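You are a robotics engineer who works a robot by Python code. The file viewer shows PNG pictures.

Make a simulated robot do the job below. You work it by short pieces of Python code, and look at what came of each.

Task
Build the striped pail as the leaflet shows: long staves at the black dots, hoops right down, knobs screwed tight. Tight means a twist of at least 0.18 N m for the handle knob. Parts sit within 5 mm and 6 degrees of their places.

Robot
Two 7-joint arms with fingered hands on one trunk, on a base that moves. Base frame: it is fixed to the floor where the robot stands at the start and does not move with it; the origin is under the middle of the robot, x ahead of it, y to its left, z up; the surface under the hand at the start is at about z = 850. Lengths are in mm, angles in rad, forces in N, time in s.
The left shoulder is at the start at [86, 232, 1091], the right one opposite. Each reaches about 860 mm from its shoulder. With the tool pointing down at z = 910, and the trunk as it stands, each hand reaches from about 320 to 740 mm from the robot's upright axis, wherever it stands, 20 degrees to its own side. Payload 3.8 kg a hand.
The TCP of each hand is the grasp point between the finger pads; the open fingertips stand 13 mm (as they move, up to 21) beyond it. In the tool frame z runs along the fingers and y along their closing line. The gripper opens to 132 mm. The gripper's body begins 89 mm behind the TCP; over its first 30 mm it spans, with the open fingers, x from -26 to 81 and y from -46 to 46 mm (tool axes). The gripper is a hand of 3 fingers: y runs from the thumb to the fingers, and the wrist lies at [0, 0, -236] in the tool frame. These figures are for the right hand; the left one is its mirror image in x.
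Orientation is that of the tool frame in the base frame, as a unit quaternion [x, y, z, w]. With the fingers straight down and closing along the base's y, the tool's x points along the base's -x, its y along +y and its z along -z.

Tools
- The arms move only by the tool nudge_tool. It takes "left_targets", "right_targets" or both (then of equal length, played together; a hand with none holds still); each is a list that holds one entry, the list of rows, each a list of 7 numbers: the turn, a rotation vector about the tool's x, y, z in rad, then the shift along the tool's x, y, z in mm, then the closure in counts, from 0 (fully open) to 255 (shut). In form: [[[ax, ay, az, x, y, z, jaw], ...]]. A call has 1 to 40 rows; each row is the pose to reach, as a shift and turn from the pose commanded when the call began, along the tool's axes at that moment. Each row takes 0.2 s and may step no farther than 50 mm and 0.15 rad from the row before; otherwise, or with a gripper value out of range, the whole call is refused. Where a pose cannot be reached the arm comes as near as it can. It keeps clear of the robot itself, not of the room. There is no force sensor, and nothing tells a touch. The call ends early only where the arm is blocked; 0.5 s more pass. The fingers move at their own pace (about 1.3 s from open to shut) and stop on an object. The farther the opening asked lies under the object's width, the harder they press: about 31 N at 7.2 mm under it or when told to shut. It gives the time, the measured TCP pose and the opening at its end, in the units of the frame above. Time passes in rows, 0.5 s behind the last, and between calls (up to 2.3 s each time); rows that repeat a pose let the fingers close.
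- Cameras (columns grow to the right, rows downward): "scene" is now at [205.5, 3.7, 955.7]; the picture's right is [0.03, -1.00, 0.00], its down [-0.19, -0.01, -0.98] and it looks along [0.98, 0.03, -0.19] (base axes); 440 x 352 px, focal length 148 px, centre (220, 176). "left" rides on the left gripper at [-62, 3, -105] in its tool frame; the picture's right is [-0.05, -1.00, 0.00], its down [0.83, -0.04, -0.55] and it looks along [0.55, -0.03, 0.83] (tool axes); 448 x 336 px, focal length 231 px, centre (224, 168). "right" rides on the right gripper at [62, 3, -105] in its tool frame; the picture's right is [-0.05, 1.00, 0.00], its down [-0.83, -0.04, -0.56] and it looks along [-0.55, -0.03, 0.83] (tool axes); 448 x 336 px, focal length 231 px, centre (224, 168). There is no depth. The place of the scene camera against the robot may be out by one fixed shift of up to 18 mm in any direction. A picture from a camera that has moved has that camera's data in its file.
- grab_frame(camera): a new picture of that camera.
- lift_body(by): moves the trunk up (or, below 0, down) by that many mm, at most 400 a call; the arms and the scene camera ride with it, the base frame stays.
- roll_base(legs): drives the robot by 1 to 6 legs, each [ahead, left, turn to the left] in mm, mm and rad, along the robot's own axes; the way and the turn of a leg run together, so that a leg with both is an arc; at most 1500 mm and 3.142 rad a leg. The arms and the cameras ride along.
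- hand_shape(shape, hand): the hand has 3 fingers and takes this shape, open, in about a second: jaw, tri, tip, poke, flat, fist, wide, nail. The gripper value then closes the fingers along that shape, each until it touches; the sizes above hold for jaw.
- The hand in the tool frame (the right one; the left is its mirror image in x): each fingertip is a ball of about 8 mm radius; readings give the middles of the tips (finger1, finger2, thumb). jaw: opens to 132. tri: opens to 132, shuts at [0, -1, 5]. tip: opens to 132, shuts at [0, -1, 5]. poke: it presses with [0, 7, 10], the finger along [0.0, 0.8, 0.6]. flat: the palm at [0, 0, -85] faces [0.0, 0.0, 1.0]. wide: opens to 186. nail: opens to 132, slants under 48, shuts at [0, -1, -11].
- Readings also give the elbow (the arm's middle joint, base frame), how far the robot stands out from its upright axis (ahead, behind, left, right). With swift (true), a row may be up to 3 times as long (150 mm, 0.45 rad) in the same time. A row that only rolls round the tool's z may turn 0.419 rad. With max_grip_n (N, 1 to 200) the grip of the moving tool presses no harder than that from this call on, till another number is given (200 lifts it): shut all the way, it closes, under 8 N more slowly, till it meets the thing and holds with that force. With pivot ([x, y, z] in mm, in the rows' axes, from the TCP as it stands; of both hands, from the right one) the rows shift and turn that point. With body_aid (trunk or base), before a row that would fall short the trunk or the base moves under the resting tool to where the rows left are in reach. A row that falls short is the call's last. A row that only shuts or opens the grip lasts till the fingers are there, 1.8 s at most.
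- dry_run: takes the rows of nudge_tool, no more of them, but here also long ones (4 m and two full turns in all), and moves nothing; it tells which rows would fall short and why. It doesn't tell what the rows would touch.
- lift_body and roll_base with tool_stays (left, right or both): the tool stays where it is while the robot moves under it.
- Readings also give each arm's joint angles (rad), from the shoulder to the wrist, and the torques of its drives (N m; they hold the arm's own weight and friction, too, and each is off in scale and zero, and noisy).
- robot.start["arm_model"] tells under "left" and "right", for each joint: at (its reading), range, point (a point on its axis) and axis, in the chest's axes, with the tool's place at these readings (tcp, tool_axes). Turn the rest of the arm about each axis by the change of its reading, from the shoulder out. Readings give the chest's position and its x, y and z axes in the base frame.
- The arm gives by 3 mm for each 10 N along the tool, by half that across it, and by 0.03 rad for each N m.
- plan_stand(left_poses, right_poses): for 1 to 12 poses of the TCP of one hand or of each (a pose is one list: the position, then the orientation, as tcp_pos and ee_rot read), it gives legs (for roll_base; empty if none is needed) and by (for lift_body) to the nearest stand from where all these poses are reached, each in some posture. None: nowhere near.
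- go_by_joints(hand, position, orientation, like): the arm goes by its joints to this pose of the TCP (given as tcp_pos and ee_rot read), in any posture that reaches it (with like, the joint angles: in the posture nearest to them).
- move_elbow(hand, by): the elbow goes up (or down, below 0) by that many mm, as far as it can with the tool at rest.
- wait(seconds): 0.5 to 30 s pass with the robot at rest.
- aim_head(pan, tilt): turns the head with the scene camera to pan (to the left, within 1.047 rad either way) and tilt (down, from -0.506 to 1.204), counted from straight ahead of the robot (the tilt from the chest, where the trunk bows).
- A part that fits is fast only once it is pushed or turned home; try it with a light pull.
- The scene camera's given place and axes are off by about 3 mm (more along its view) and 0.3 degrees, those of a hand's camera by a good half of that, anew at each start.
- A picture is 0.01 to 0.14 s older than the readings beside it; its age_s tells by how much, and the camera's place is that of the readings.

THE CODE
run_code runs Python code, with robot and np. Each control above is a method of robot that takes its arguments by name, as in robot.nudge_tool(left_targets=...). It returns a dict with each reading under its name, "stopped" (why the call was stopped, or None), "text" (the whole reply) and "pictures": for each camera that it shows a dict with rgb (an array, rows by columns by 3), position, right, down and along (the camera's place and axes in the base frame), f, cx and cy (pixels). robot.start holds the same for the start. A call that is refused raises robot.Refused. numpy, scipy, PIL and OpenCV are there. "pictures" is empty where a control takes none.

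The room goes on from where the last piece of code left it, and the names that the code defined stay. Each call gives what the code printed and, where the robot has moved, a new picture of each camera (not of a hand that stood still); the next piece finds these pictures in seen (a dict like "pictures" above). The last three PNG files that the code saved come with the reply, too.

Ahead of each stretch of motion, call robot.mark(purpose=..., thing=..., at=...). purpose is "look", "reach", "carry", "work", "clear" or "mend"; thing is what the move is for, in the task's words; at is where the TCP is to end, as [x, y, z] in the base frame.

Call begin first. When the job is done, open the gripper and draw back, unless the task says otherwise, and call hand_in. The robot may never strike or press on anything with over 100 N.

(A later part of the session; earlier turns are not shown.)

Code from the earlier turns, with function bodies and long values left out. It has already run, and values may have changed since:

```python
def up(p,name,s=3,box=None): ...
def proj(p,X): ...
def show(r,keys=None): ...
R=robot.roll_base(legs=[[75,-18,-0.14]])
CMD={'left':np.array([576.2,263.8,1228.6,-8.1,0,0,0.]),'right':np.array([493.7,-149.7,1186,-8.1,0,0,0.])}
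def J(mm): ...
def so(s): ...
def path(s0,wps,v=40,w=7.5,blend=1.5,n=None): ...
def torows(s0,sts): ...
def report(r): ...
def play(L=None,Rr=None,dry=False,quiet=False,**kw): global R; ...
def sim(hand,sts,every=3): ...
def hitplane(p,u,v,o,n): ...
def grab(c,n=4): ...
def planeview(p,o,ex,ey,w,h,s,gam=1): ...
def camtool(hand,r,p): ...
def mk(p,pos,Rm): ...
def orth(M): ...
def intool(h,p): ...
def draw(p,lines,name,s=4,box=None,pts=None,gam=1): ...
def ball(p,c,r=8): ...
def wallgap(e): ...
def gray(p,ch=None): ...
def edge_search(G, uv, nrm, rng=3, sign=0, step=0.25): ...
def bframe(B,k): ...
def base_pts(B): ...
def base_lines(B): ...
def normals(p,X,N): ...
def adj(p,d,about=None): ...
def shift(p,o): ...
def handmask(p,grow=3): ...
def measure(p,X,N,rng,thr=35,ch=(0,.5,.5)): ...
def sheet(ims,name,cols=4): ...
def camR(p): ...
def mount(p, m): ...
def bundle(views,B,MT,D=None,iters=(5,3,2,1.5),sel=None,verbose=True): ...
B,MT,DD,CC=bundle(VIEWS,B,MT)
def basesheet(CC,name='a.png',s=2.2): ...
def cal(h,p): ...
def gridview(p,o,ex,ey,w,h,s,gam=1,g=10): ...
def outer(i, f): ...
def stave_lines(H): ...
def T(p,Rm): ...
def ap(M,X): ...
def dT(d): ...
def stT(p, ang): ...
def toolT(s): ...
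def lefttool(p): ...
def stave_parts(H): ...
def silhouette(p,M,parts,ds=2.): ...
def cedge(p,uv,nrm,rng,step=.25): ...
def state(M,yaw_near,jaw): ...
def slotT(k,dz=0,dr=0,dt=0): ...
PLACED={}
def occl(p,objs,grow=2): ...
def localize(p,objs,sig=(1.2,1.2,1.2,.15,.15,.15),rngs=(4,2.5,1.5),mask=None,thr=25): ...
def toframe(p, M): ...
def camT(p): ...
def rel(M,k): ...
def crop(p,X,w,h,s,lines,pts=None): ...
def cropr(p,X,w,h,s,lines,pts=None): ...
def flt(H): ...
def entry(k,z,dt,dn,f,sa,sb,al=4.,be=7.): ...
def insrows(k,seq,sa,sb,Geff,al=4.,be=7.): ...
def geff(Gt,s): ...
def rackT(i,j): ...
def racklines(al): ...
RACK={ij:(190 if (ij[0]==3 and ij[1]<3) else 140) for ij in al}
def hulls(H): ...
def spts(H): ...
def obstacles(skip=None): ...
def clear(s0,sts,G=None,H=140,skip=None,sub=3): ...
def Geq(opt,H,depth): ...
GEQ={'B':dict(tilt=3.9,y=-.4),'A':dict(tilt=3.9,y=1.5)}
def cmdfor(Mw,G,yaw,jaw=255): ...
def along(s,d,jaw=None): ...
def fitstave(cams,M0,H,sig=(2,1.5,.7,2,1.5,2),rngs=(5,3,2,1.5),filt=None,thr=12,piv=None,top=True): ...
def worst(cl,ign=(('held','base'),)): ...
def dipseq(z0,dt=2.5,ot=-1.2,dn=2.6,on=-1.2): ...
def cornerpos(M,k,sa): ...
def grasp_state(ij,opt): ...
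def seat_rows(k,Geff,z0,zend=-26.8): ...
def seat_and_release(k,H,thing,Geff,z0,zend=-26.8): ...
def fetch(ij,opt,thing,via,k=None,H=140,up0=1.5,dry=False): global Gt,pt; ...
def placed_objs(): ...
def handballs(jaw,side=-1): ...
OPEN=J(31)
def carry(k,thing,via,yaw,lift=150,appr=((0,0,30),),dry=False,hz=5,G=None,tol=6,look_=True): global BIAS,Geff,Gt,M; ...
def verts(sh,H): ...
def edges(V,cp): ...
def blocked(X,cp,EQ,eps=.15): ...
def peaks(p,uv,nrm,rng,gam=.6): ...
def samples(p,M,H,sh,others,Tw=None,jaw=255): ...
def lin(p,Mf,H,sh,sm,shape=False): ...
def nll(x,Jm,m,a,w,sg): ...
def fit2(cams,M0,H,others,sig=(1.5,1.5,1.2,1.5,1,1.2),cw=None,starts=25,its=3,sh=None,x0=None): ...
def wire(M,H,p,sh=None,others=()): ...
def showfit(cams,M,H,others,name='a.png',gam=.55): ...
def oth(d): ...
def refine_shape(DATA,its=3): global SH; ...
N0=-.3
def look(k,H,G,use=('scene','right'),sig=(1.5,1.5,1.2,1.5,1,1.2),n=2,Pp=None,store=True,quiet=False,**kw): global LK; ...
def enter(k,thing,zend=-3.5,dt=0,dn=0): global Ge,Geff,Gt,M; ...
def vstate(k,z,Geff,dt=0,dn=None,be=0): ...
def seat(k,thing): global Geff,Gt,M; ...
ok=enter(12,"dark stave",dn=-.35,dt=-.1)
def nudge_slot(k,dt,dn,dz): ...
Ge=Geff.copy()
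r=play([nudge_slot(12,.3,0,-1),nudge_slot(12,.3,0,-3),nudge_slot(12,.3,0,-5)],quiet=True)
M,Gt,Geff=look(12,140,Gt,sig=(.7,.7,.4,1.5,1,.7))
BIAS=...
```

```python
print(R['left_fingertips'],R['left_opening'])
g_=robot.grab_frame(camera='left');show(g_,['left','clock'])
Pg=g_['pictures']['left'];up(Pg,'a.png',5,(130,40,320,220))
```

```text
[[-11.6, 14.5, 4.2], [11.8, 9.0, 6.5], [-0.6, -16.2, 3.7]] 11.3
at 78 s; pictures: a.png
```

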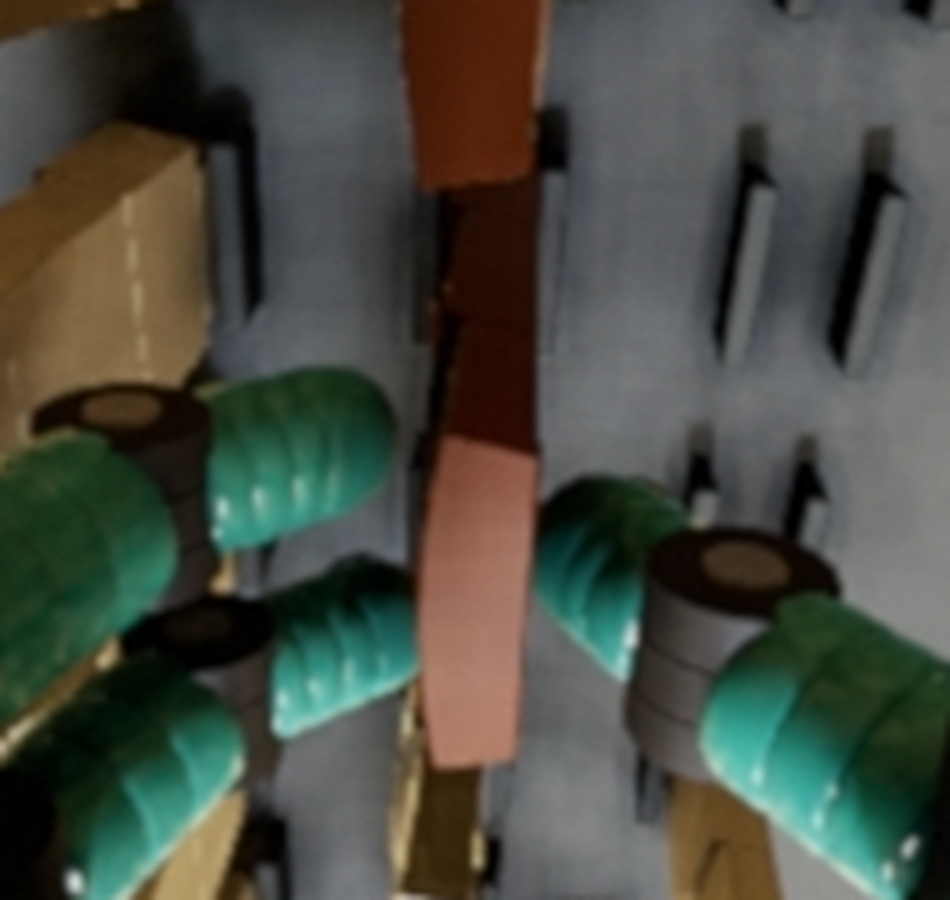

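```python
s=CMD['left'].copy();s2=s+[2.3,.3,0,0,0,0,0]
robot.mark(purpose="mend",thing="dark stave",at=[float(v) for v in s2[:3]])
r=play([along(s,0,J(28)),along(s2,0,J(28))]+[along(s2,0,j) for j in (214,224,234,244,255)])
print(r['left_fingertips'])
pt=lefttool(grab('left',2))
Gt=fit2([pt],Geq('A',140,8),140,[(np.linalg.inv(toolT(CMD['left']))@rackT(*ij),140) for ij in RACK],sig=(1.5,1.5,1.2,1.5,1,1.5))[0];print(Gt)
draw(pt,[],'a.png',5,(130,40,320,220),pts=wire(Gt,140,pt),gam=.7);
```

```text
left cmd [475.12 265.17 993.87  96.57  -0.     4.5  255.  ] err [-1.32 -1.57 -2.67] rot(deg) [-0.44 -0.38  0.27] open 11.4 elbow [285.1, 476.7, 1288.5]
    q [1.705, 1.635, -1.609, 2.082, -1.295, 1.372, 1.0] tau [13.79, 1.83, 6.65, -3.93, 0.0, -0.01, -0.01]
right cmd [ 578. -305.  990.   97.    0.    0.    0.] err [-0.1  0.  -0.3] rot(deg) [ 0.25 -0.07  0.06] open 131.9 elbow [323.0, -458.8, 1221.0]
    q [1.571, 0.934, -1.262, 1.375, 1.648, -1.578, -2.637] tau [12.99, 4.27, 7.26, 0.53, 0.22, 0.0, -0.1]
t 81.0 stopped None
[[-12.7, 11.1, 4.7], [12.0, 10.4, 3.5], [-0.2, -10.3, 2.5]]
[[ -1.     0.     0.     0.  ]
 [  0.     1.     0.08  -8.56]
 [  0.     0.08  -1.   131.61]
 [  0.     0.     0.     1.  ]]
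at 81 s; pictures: scene, a.png
```

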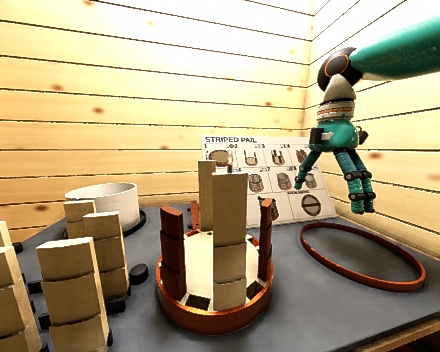

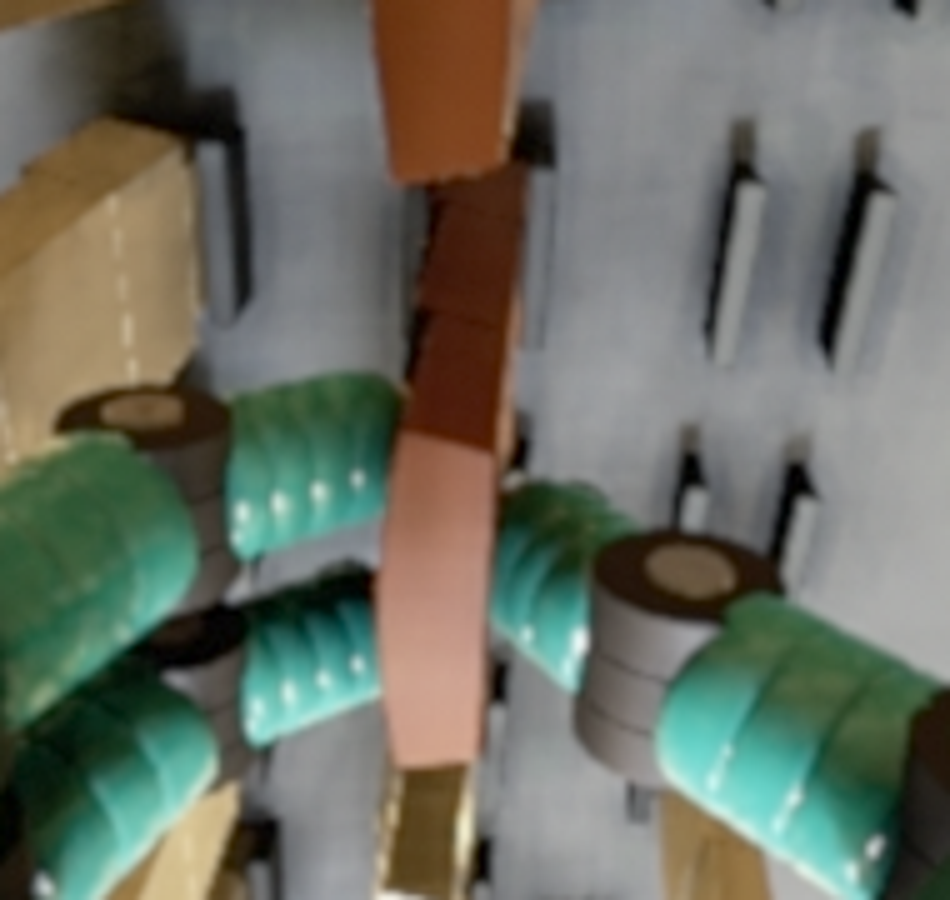

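```python
BR=np.array([-2.4,-.5,-1.])
def inhand(opt,name='b.png'):
    global Gt,pt
    pt=lefttool(grab('left',2));A=T(BR,np.eye(3))@toolT(CMD['left']);pw=toframe(pt,A);z=B['z'];B['z']=0
    try:
        ot=[(rackT(*ij),140) for ij in RACK]
        Mw,x,_,_=fit2([pw],A@Geq(opt,140,8),140,ot,sig=(1.5,1.5,1.2,1.5,.5,1.5))
        draw(pw,[],name,4,(150,40,300,220),pts=wire(Mw,140,pw,others=ot),gam=.7)
    finally: B['z']=z
    Gt=np.linalg.inv(A)@Mw;print('in hand',x,Gt[:3,3],'tips',R['left_fingertips'])
def fetch(ij,opt,thing,via,k=None,H=140,up0=1.5,dry=False):
    global BIAS
    BIAS=np.array([-.8,0,0.])
    s=CMD['left'].copy();o_=along(s,up0,OPEN);g=grasp_state(ij,opt)
    if k is not None: PLACED[k]=H
    wps=[[w[0],w[1],w[2],*(o_[3:6]+(g[3:6]-o_[3:6])*w[3]),OPEN] for w in via]
    mv=path(o_,[along(o_,36)]+wps+[along(g,36),g],v=36,w=8,blend=1.4)
    cl=clear(o_,mv);print(len(mv),cl)
    if dry or worst(cl)<3.5: return None
    robot.mark(purpose="clear",thing=thing[0],at=[float(v) for v in o_[:3]])
    play([along(s,up0*.5,222),o_],quiet=True)
    robot.mark(purpose="reach",thing=thing[1],at=[float(v) for v in g[:3]])
    r=play(np.vstack([mv,[along(g,0,j) for j in (210,222,234,246,255)]]),quiet=True)
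    print('grasp err',np.array(r['left_tcp_pos'])-g[:3],'open',r['left_opening'],'q',r['left_joint angles'])
    RACK.pop(ij);inhand(opt)
    return r
inhand('A')
carry(9,"dark stave",[(556,268,1036,.12),(594,190,1040,.4),(600,90,1046,.75)],-32,lift=38,appr=((14,0,12),(0,0,5)),hz=9);
```

```text
in hand [ 0.01  1.11  0.72  0.54 -0.08  0.96] [ -0.18  -6.22 131.07] tips [[-12.7, 11.1, 4.7], [12.0, 10.4, 3.5], [-0.2, -10.3, 2.5]]
21 {('hand', 'rack21'): (13.2, 1.0), ('hand', 'rack23'): (13.8, 1.0), ('held', 'base'): (9.0, 21.0)}
left cmd [ 581.57    6.94 1031.14  -32.96   -0.07    3.96  255.  ] err [-0.97 -1.14 -0.14] rot(deg) [-0.13 -0.31  0.18] open 10.6 elbow [441.7, 261.9, 1279.4]
    q [1.843, 0.803, -1.452, 1.515, -1.368, 1.541, -0.92] tau [22.93, 4.09, 6.95, -3.49, -0.06, -0.07, 0.07]
right cmd [ 578. -305.  990.   97.    0.    0.    0.] err [ 0.   0.2 -0.2] rot(deg) [ 0.25 -0.07  0.06] open 131.9 elbow [322.3, -456.3, 1220.4]
    q [1.581, 0.942, -1.258, 1.386, 1.648, -1.583, -2.63] tau [13.14, 4.29, 7.85, 0.0, 0.18, -0.03, -0.12]
t 85.7 stopped None
('left', [-1.14, 0.77, -0.17, 0.04, 0.07, -0.03], 55) 16 70
tool seen - cmd [ 0.37 -0.27  2.92 -0.06  0.46  0.04] in-hand change [-0.12 -0.15 -1.25 -1.27 -0.4  -0.17]
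rel [ 2.96 -2.44  8.72 -1.23 -0.86 -0.24] each [(229, array([ 3.18, -2.46])), (46, array([ 2.77, -2.18])), (80, array([ 2.5 , -1.95]))]
at 86 s; pictures: scene, left, b.png, a.png
```

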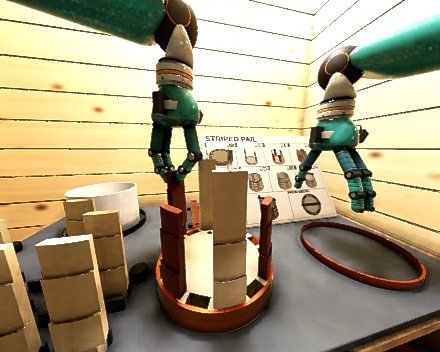

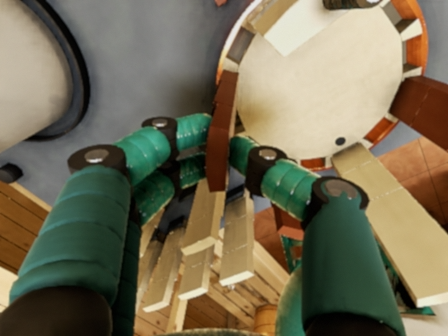

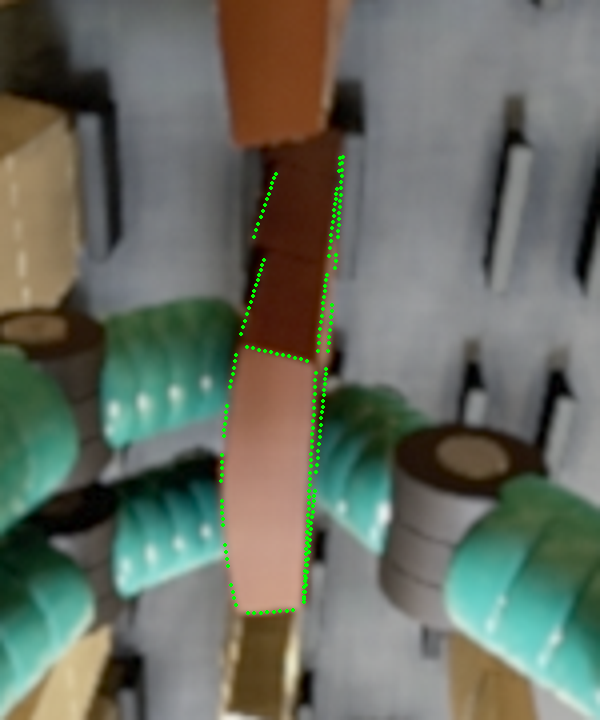

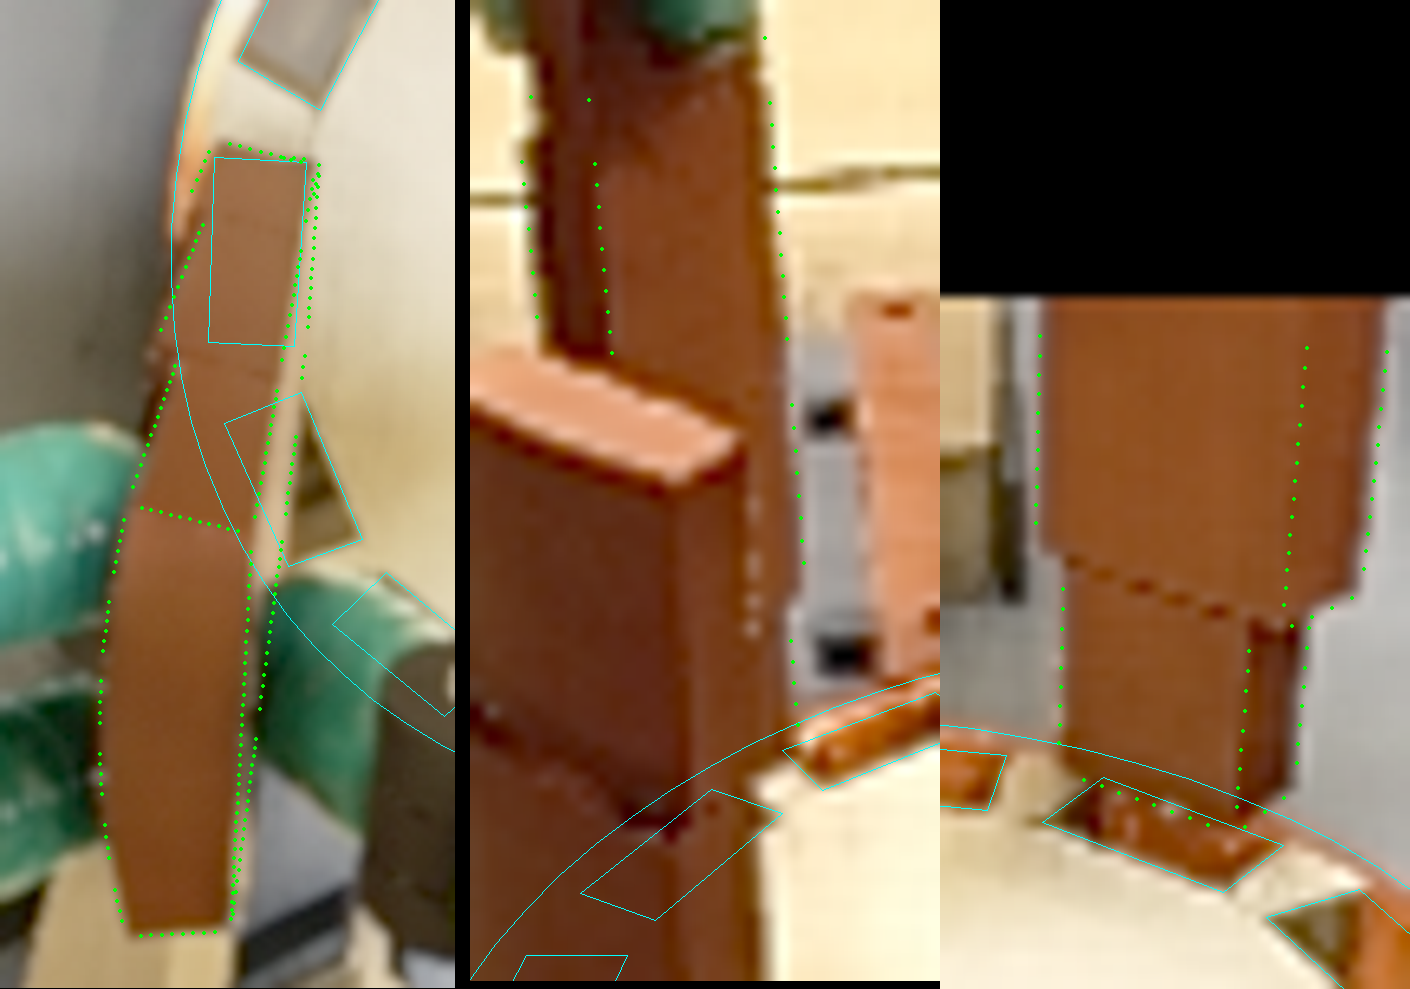

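```python
def align(k,thing,z=2.3):
    global M,Gt,Geff
    z0=rel(M,k)[2]
    pl=np.array([vstate(k,zz,Geff) for zz in (max(z0-1.5,z+2.5),z+1.5,z)])
    robot.mark(purpose="carry",thing=thing,at=[float(v) for v in pl[-1,:3]])
    play(pl,quiet=True)
    M,Gt,Geff=look(k,140,Gt,sig=(.7,.7,.6,1.2,.7,.7))
def enter2(k,thing,dt=0,dn=0):
    global M,Gt,Geff,Ge
    e=rel(M,k);ct,cn=(dt-e[0])*.9,(N0+dn-e[1])*.9;Ge=Geff.copy()
    pl=[nudge_slot(k,ct,cn,min(0,1.8-e[2])),nudge_slot(k,ct,cn,-1-e[2]),nudge_slot(k,ct,cn,-4-e[2])]
    robot.mark(purpose="carry",thing=thing,at=[float(v) for v in pl[-1][:3]])
    r=play(pl,quiet=True);print('enter tau',r['left_joint torques'][:4])
    M,Gt,Geff=look(k,140,Gt,sig=(.7,.7,.4,1.5,1,.7))
    return rel(M,k)[2]<-2.4
def insert(k,thing):
    align(k,thing);e=rel(M,k)
    if abs(e[0])>1.3 or abs(e[1]-N0)>1.1: print('not aligned');return False
    return enter2(k,thing) and seat(k,thing)
if insert(9,"dark stave"):
    fetch((2,1),'B',("dark stave","dark stave"),[(572,50,1042,.15),(480,295,1042,.95)],9,140,up0=2);
```

```text
('left', [-2.28, 1.24, 1.7, 0.04, 0.15, -0.04], 57) 16 61
tool seen - cmd [ 0.62 -0.03  2.59 -0.17  0.61  0.05] in-hand change [-0.28 -0.06 -0.59 -0.27 -0.44  0.25]
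rel [ 1.08 -0.53  1.4  -0.26 -0.59  0.15] each [(230, array([ 1.31, -0.26])), (34, array([ 0.82, -0.15])), (85, array([ 1.76, -2.12]))]
enter tau [22.9, 3.6, 6.77, -3.5]
('left', [-0.33, 1.01, 1.67, 0.03, 0.05, 0.03], 54) 16 59
tool seen - cmd [ 0.61 -0.37  2.83 -0.21  0.54  0.04] in-hand change [ 0.12  0.02  0.23  0.23  0.08 -0.13]
rel [ 0.07 -0.1  -3.54 -0.03 -0.45 -0.01] each [(209, array([ 0.54, -0.08])), (30, array([-0.15,  0.15])), (73, array([-1.13,  0.98]))]
seat: z err 1.4913023406675165 tau [21.48, 3.07, 6.21, -3.49]
rel [ -0.6    0.23 -24.74   0.28   0.08  -0.08] each [(195, array([-0.5,  0.2])), (21, array([-0.83,  0.51])), (77, array([-0.68,  0.51]))]
13 {('hand', 'slot7'): (13.3, 0.0), ('hand', 'slot9'): (5.9, 1.7), ('hand', 'rack21'): (7.9, 11.3), ('hand', 'rack11'): (8.8, 13.0)}
grasp err [-1.34 -1.08 -1.72] open 12.5 q [1.477, 1.868, -1.403, 2.194, -1.417, 1.297, -2.236]
in hand [-0.21  0.33 -0.7   3.07 -1.02  0.77] [  1.97 -16.1  131.72] tips [[-12.8, 12.1, 4.3], [11.9, 10.4, 3.5], [0.0, -9.2, 2.0]]
at 95 s; pictures: scene, left, a.png, b.png
```

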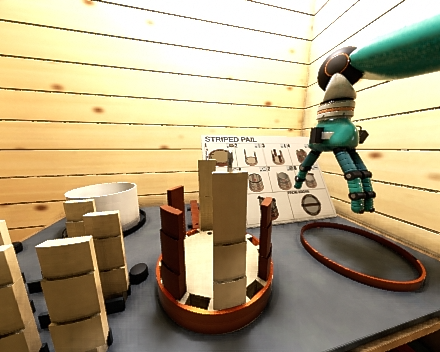

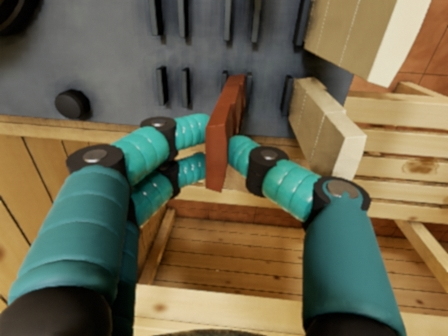

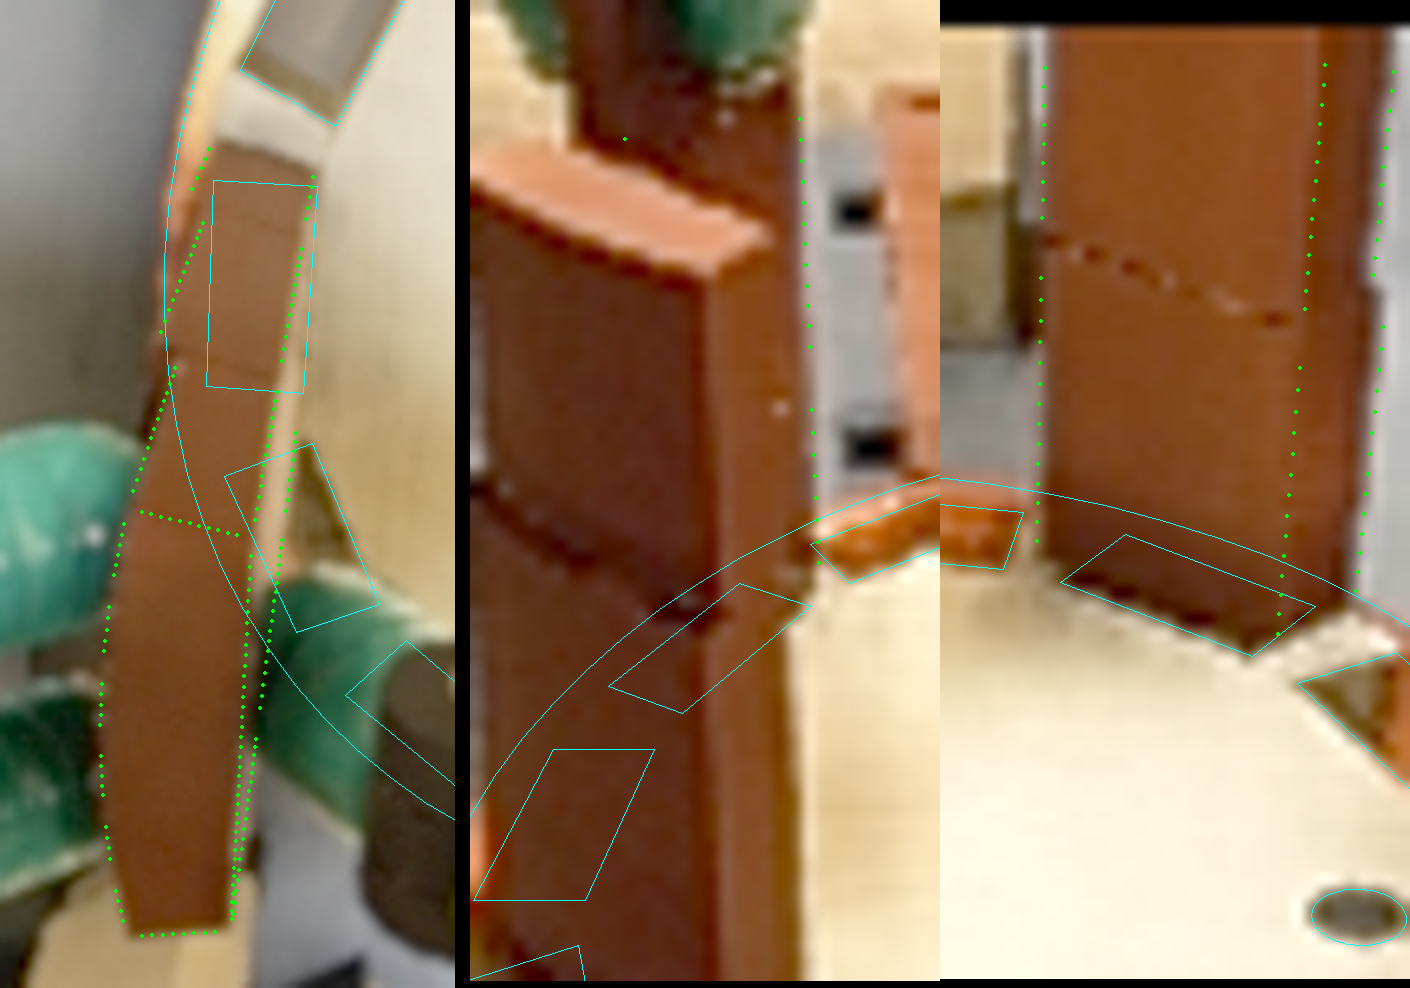

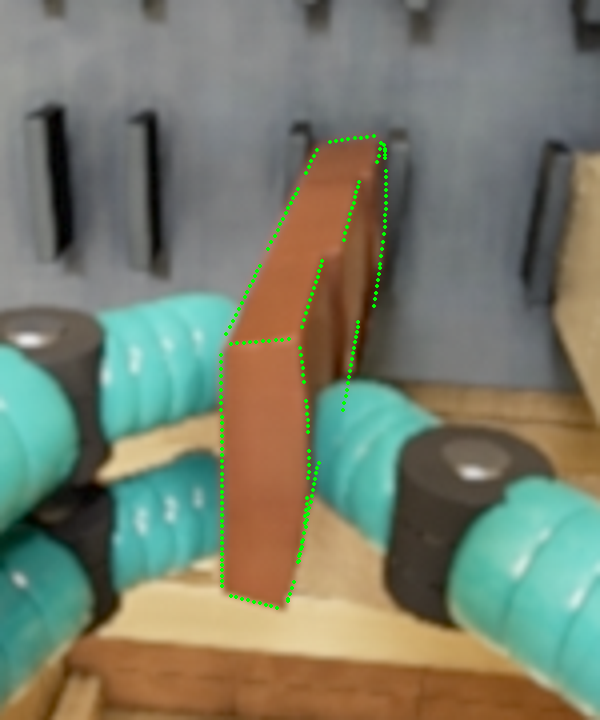

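```python
Gb=Gt@T([0,0,125],np.eye(3))@dT(np.array([0,0,0,-1.5,.5,0]))@T([0,0,-125],np.eye(3))
carry(5,"dark stave",[(545,305,1038,.05),(592,215,1042,.2),(586,115,1046,.4),(534,56,1050,.55),(532,-20,1050,.75)],45,lift=38,appr=((-16,0,14),(0,0,5)),hz=9,G=Gb);
```

```text
22 {('hand', 'rack11'): (12.0, 0.0), ('held', 'rack34'): (9.3, 10.3), ('held', 'slot9'): (9.1, 14.7), ('held', 'base'): (9.0, 22.0)}
left cmd [ 598.41 -126.21 1032.67   44.37    0.52    5.47  255.  ] err [-1.31 -0.09  1.63] rot(deg) [-0.19 -0.42 -0.05] open 12.0 elbow [429.4, 95.8, 1269.5]
    q [1.953, 0.286, -1.548, 0.789, -1.201, 1.623, 0.22] tau [26.1, 5.2, 4.99, -4.09, -0.05, -0.01, 0.07]
right cmd [ 578. -305.  990.   97.    0.    0.    0.] err [ 0.   0.  -0.2] rot(deg) [ 0.25 -0.07  0.06] open 131.9 elbow [322.2, -457.4, 1222.1]
    q [1.58, 0.941, -1.264, 1.382, 1.649, -1.58, -2.634] tau [12.77, 4.35, 7.46, 0.18, 0.24, -0.03, -0.15]
t 100.2 stopped None
('left', [-0.56, -0.67, 1.48, 0.0, 0.12, 0.02], 34) 17 36
tool seen - cmd [-0.13 -0.37  3.63 -0.22  0.26 -0.31] in-hand change [ 0.61 -0.29 -1.06  0.57 -0.25 -1.25]
rel [ 0.37  2.43  9.58  0.88  0.01 -1.48] each [(208, array([-2.12,  5.1 ])), (21, array([0.12, 2.7 ])), (206, array([-0.66,  1.77]))]
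at 100 s; pictures: scene, left, a.png
```

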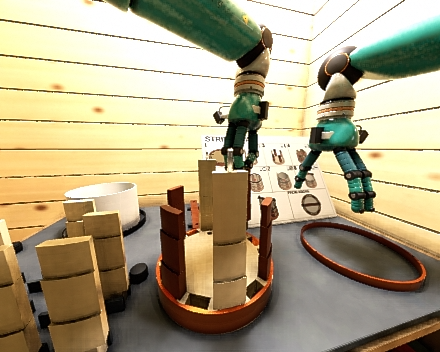

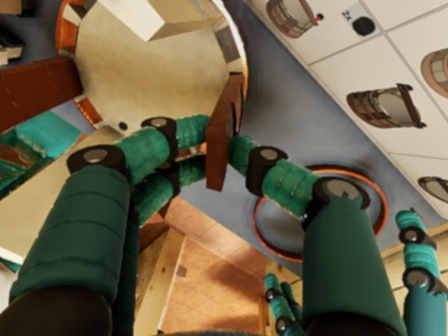

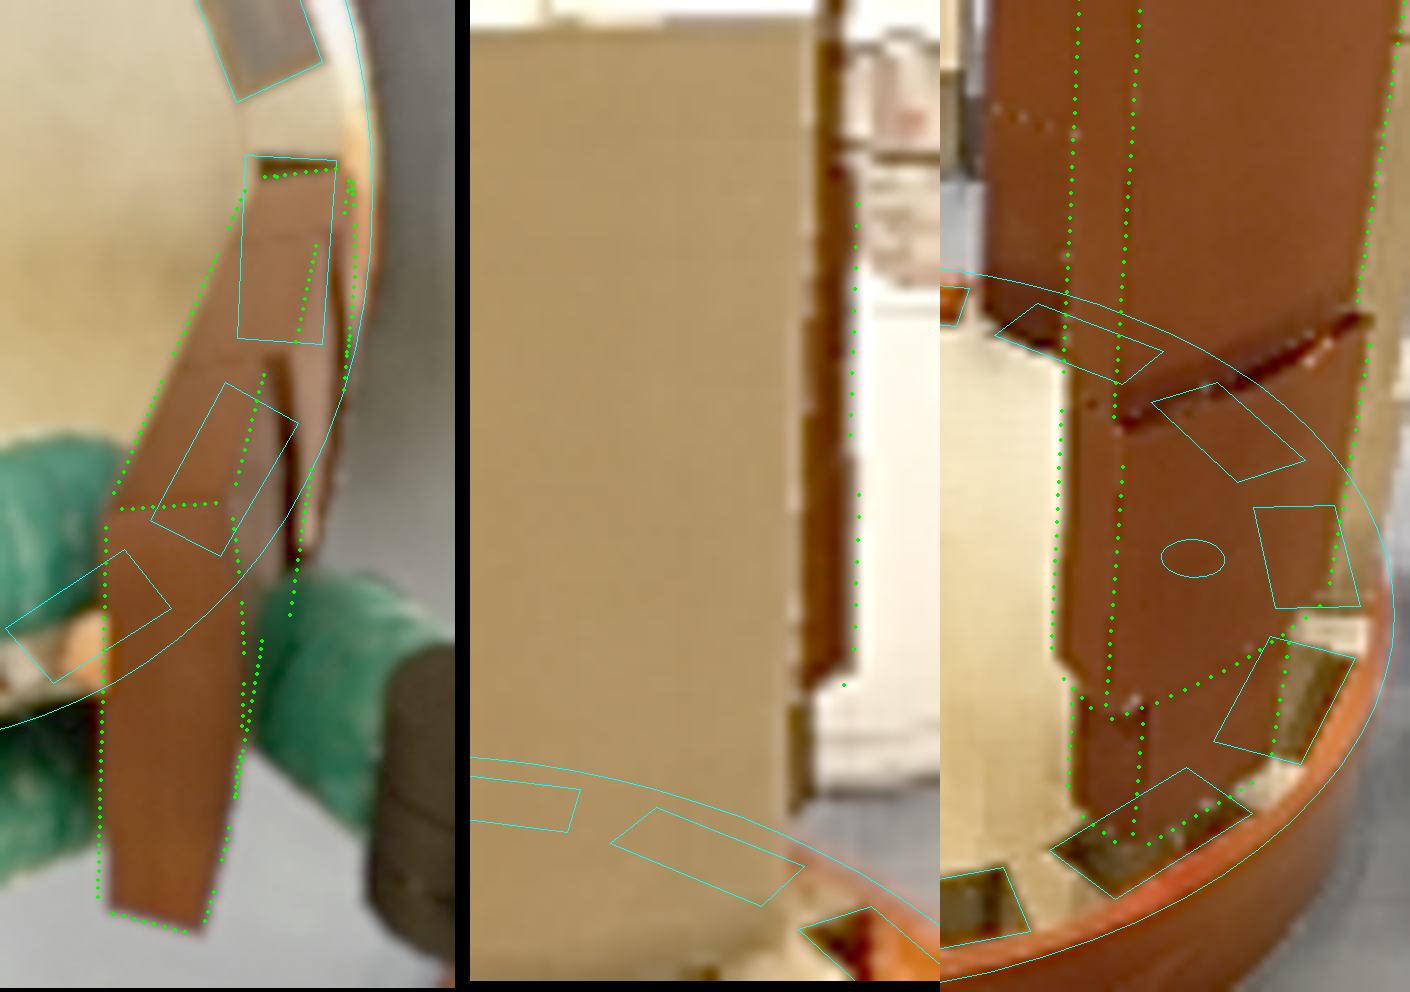

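```python
c0,c1,c2=LK['cams'];BL=[(l,(0,255,255)) for l in base_lines(B)]
PL=[ap(Mo,l) for Mo,h in placed_objs() for l in stave_lines(h)]
draw(c0,BL+PL,'a.png',5.5,(30,0,280,200),pts=wire(M,140,c0),gam=.7)
draw(c2,BL+PL,None,7,(160,190,320,336),pts=wire(M,140,c2),gam=.7).rotate(180).save('b.png')
Ml=fit2([c0],LK['Tw']@Gb,140,placed_objs())[0];print(rel(Ml,5))
sheet([draw(c0,[],None,8,(195,55,255,200),gam=.6),draw(c0,BL,None,8,(195,55,255,200),pts=wire(Ml,140,c0),gam=.6)],'c.png')
```

```text
[-2.24  5.07 10.19  1.92  0.95 -0.97]
at 100 s; pictures: a.png, b.png, c.png
```

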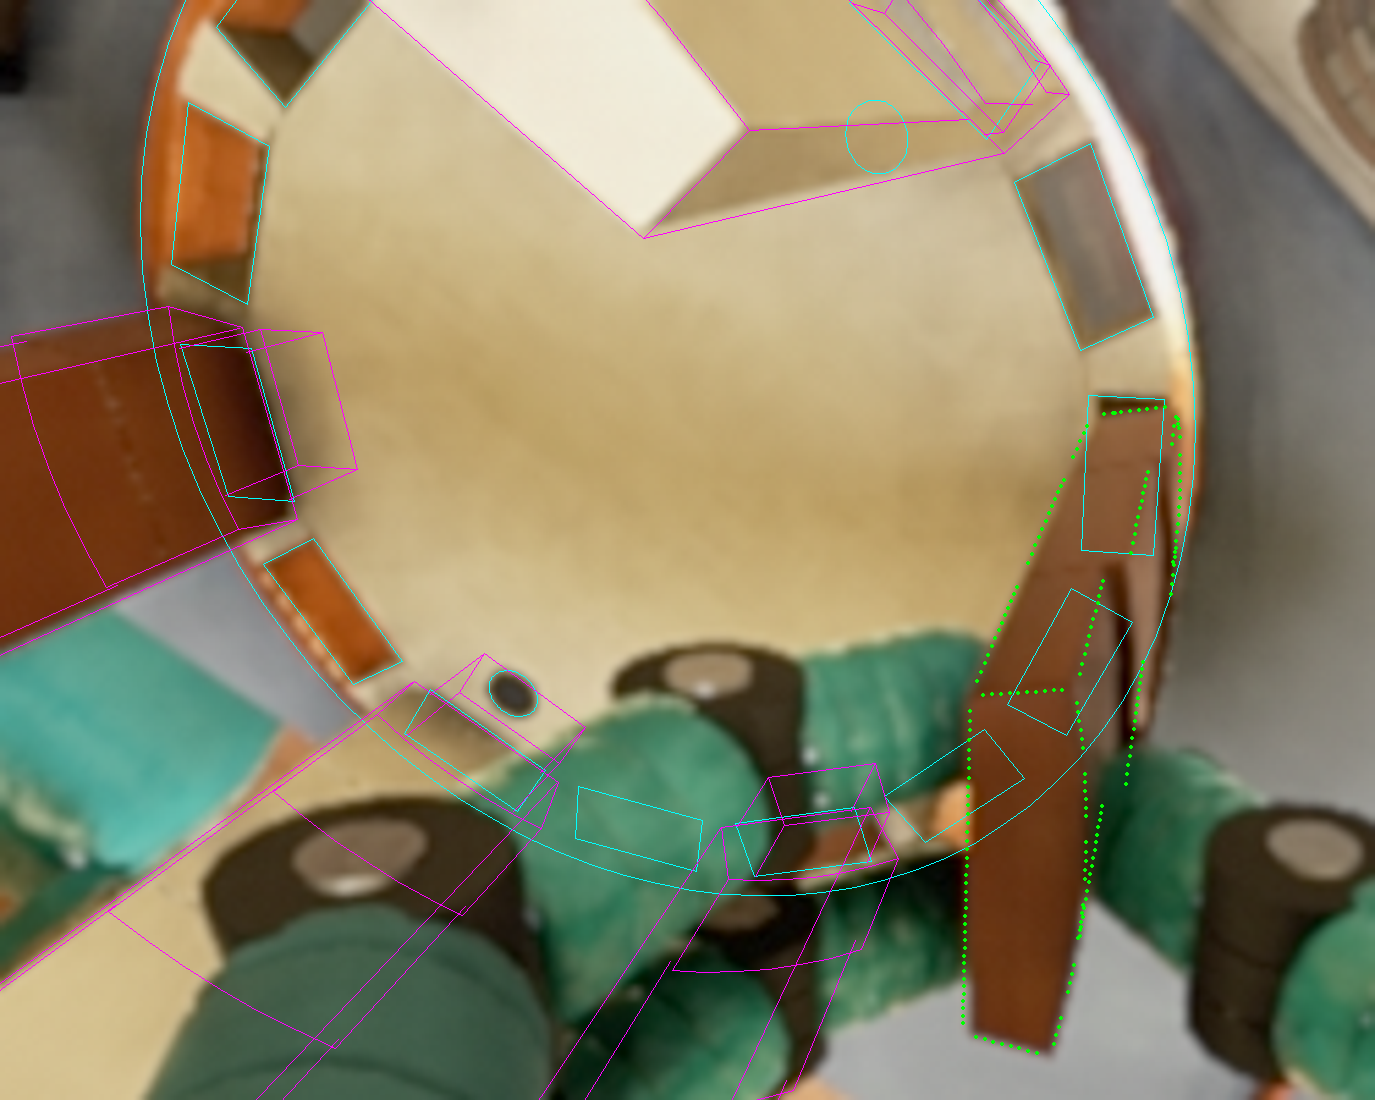

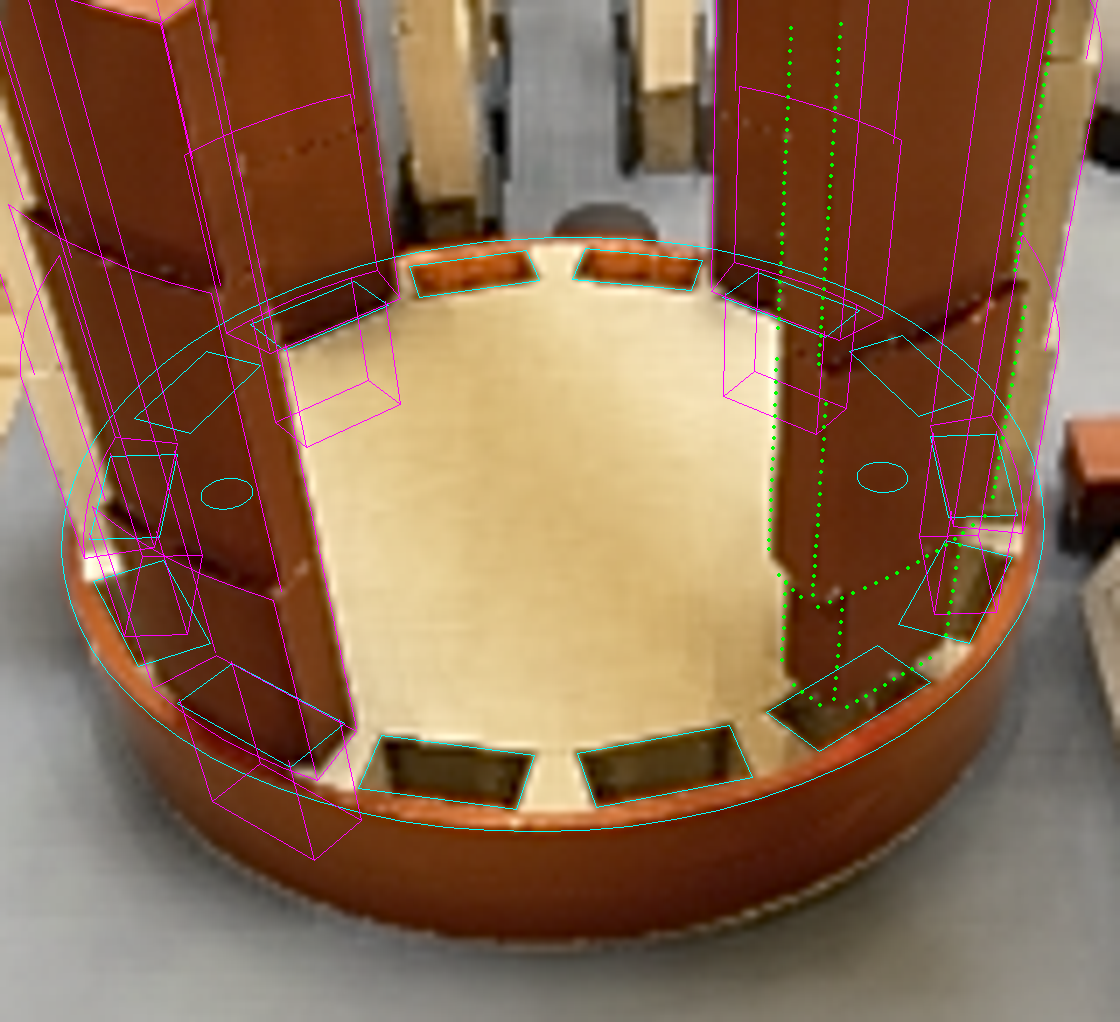

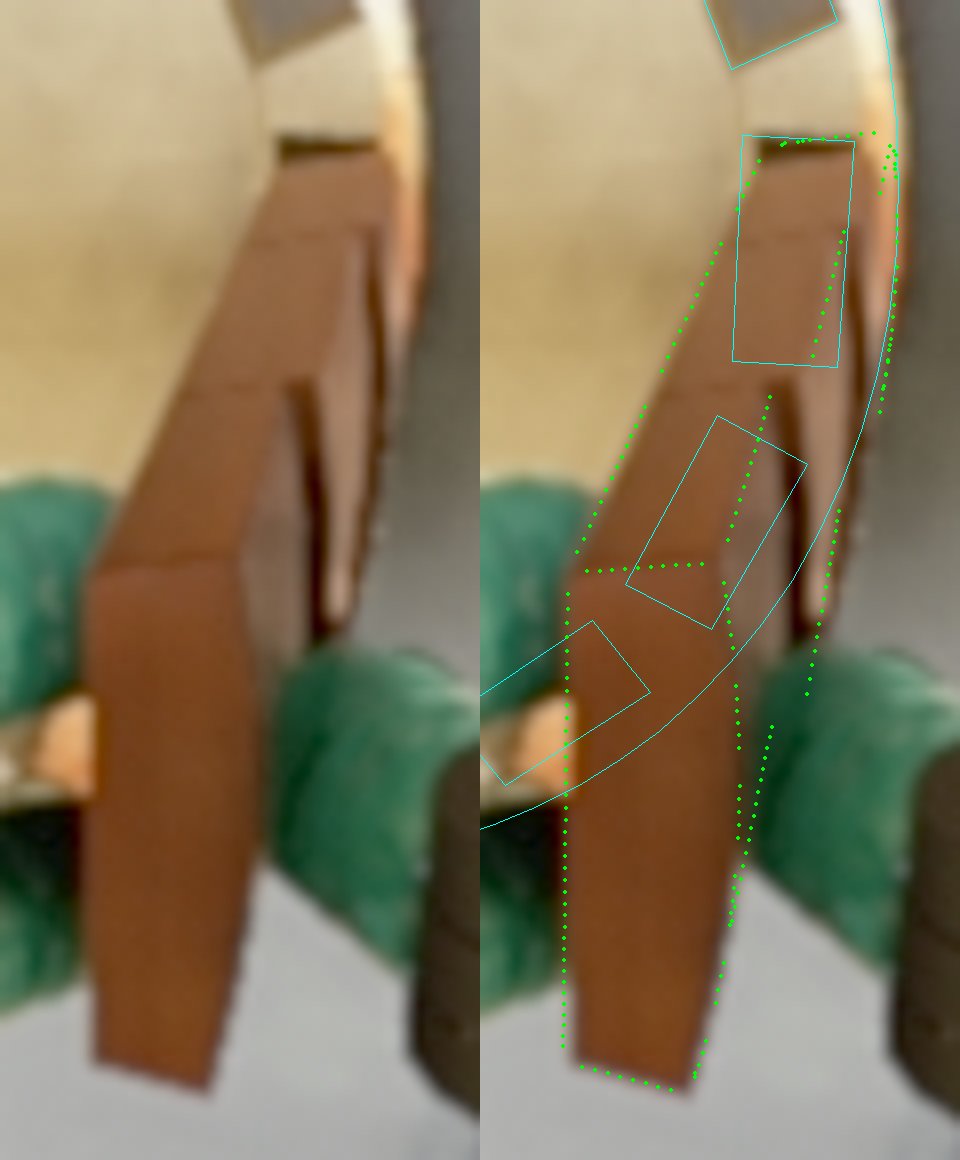

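```python
_peaks=peaks
def base_edge_pts(p):
    X=[];Tt=[]
    for l in base_lines(B):
        l=np.array(l)
        for a,b in zip(l[:-1],l[1:]):
            n=max(int(np.linalg.norm(b-a)/.5),1)
            for s in (np.arange(n)+.5)/n: X.append(a+(b-a)*s);Tt.append((b-a)/np.linalg.norm(b-a))
    return np.array(X),np.array(Tt)
BE=base_edge_pts(None)
from scipy.spatial import cKDTree
def peaks(p,uv,nrm,rng):
    m,a=_peaks(p,uv,nrm,rng)
    if B['z']==0: return m,a
    X,Tt=BE;k=((X-p['position'])@p['along'])>20;X,Tt=X[k],Tt[k]
    q=proj(p,X);t=proj(p,X+Tt*.3)-q;t/=np.linalg.norm(t,axis=1)[:,None];tr=cKDTree(q)
    for j in range(4):
        d,i=tr.query(uv+m[:,j:j+1]*nrm);par=np.abs((t[i]*nrm).sum(1))<.4
        a[:,j]*=np.where((d<.9)&par,.35,1)
    return m,a
M,Gt,Geff=look(5,140,Gt,Pp=LK['P'],store=False)
if abs(rel(M,5)[1]-2.4)<.8 and insert(5,"dark stave"): print('done')
```

```text
('left', [-0.56, -0.67, 1.48, 0.0, 0.12, 0.02], 34) 17 35
tool seen - cmd [-0.13 -0.37  3.63 -0.22  0.26 -0.31] in-hand change [ 0.02 -0.   -0.04 -0.01  0.01 -0.01]
rel [ 0.37  2.41  9.53  0.87  0.02 -1.49] each [(208, array([-0.05,  4.68])), (21, array([0.12, 2.68])), (206, array([-0.67,  1.75]))]
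('left', [-0.56, -0.06, 0.31, 0.02, 0.07, -0.0], 36) 17 35
tool seen - cmd [ 0.36 -0.92  4.12 -0.02  0.26 -0.3 ] in-hand change [ 0.03  0.03 -0.02  0.11 -0.14  0.05]
rel [ 0.37  0.61  2.77  0.1  -0.14  0.26] each [(207, array([0.5 , 0.91])), (21, array([-0.17,  0.85])), (207, array([-0.54, -0.19]))]
enter tau [25.22, 4.84, 4.65, -4.03]
('left', [-0.31, -0.94, 0.34, -0.03, 0.06, -0.01], 31) 17 33
tool seen - cmd [ 0.87 -0.22  3.96 -0.03  0.22 -0.28] in-hand change [ 0.1   0.05 -0.22 -0.03  0.06 -0.07]
rel [-0.78 -0.41 -4.37  0.04 -0.11  0.17] each [(204, array([-0.88, -0.12])), (8, array([-0.66, -0.35])), (188, array([-1.64, -1.18]))]
seat: z err 3.319947975405057 tau [22.64, 4.35, 4.02, -4.49]
rel [  0.1    0.43 -25.23   0.31  -0.3    0.1 ] each [(180, array([-0.69,  1.2 ])), (11, array([-0.58,  0.1 ])), (130, array([-0.33, -0.1 ]))]
done
at 103 s; pictures: scene, left, a.png
```

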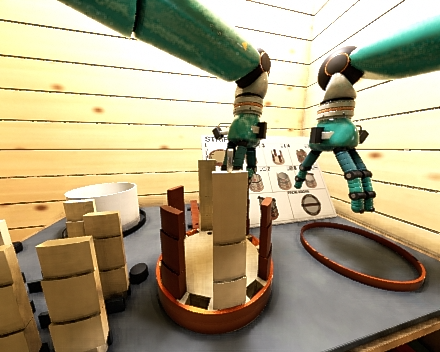

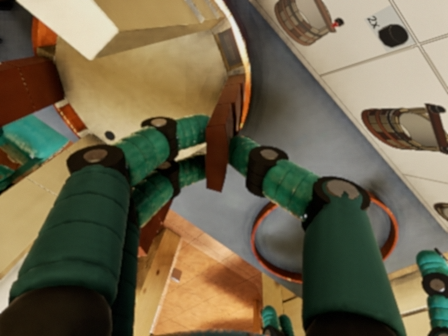

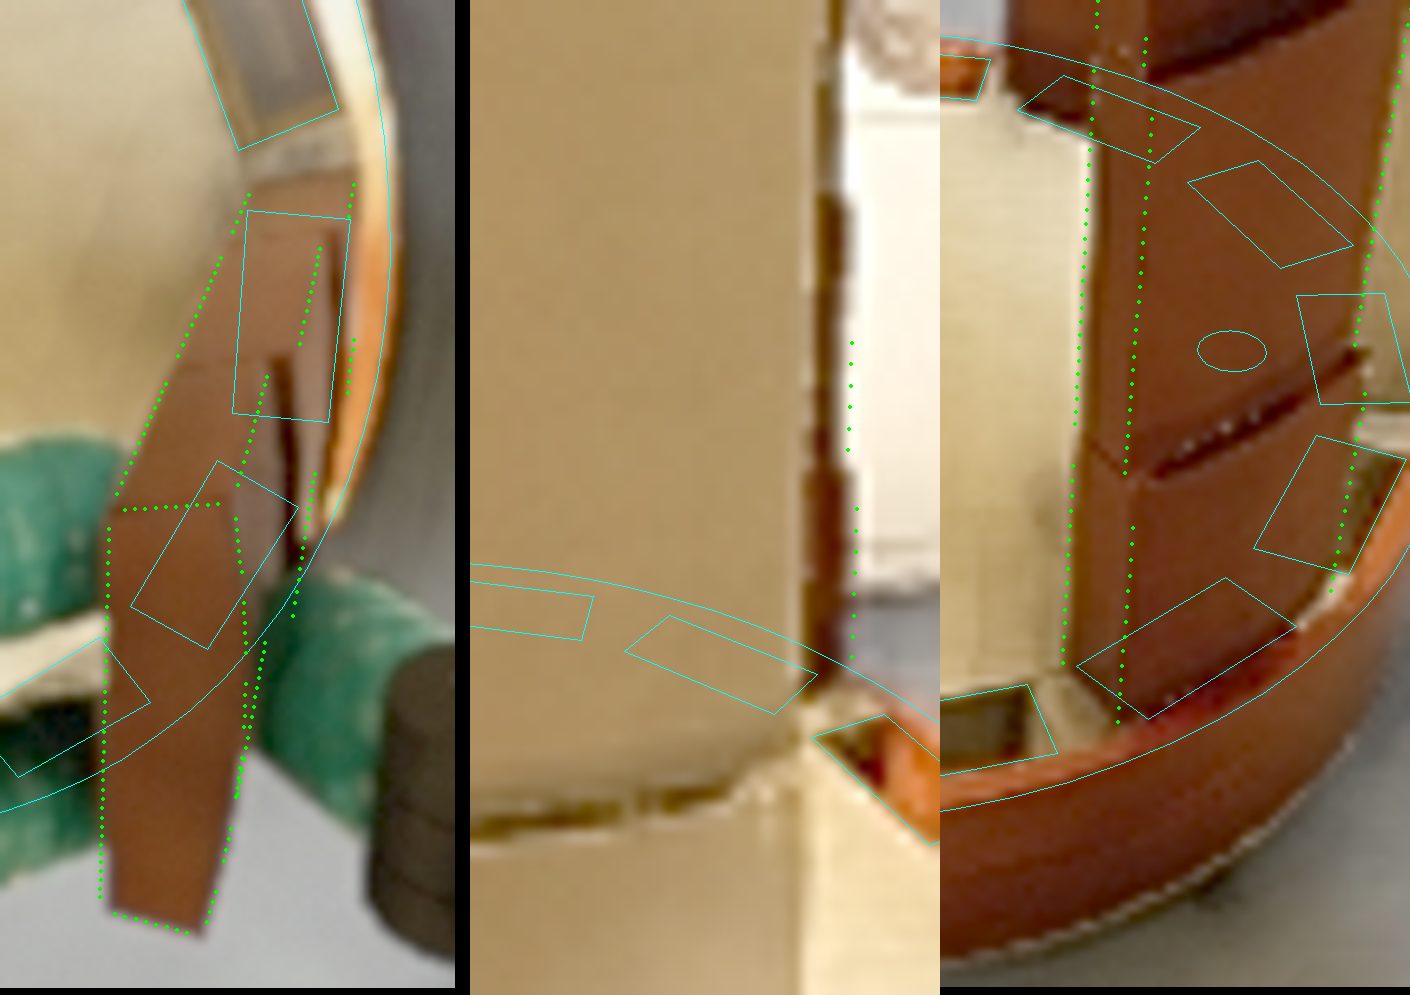

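```python
def carry(k,thing,via,yaw,lift=38,appr=((0,0,5),),dry=False,hz=9,G=None,tol=6,hdr=0):
    global M,Gt,Geff,BIAS
    G=Gt if G is None else G
    s=CMD['left'].copy();BIAS=np.array([-.5,0,2.3])
    hov=cmdfor(slotT(k,hz,hdr),G,yaw);c,n,t=bframe(B,k)
    wps=[along(s,lift)]
    for w in via: wps.append([w[0],w[1],w[2],*(s[3:6]+(hov[3:6]-s[3:6])*w[3]),255])
    for dr,dt_,dz in appr: wps.append(hov+np.r_[dr*n+dt_*t+[0,0,dz],0,0,0,0])
    mv=np.vstack([[along(s,8)],path(along(s,8),wps+[hov],v=40,w=8.2,blend=1.5)])
    cl=clear(s,mv,G,140);print(len(mv),cl)
    ign=[('held','base')]+[('held','slot%d'%((k+d)%14)) for d in(-1,1)]
    if dry or worst(cl,ign)<tol or worst(cl)<3.5: print('NOT RUN');return False
    robot.mark(purpose="carry",thing=thing,at=[float(v) for v in hov[:3]])
    play(mv,quiet=True);print(R['left_joint angles'],R['stopped'])
    M,Gt,Geff=look(k,140,G,sig=(1.5,1.5,1.2,1.5,1,1.5))
    return True
def blendG(G,opt,f=.6):
    tilt=np.degrees(np.arcsin(G[1,2]));want=5.0
    d=(want-tilt)*f*(1 if opt=='B' else -1)
    return G@T([0,0,125],np.eye(3))@dT(np.array([0,0,0,d,0,0]))@T([0,0,-125],np.eye(3))
LS="light stave"
BRo={'A':np.array([-2.4,-.5,-1.]),'B':np.array([1.,-.5,-1.])};GEQ['B']['tilt']=4.6
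BR=BRo['A']
if fetch((1,5),'A',("dark stave",LS),[(545,-70,1046,.3),(450,45,1044,.9)],5,140,up0=2):
    G_=blendG(Gt,'A');print(np.degrees(np.arcsin([Gt[1,2],G_[1,2]])))
    carry(13,LS,[(424,25,1036,.5)],71,G=G_,hdr=18,appr=((4,0,5),))
```

```text
11 {('hand', 'slot5'): (2.7, 1.7), ('hand', 'rack15'): (7.3, 9.7), ('hand', 'rack25'): (8.2, 11.0)}
at 103 s; pictures: none, as the robot has not moved
```

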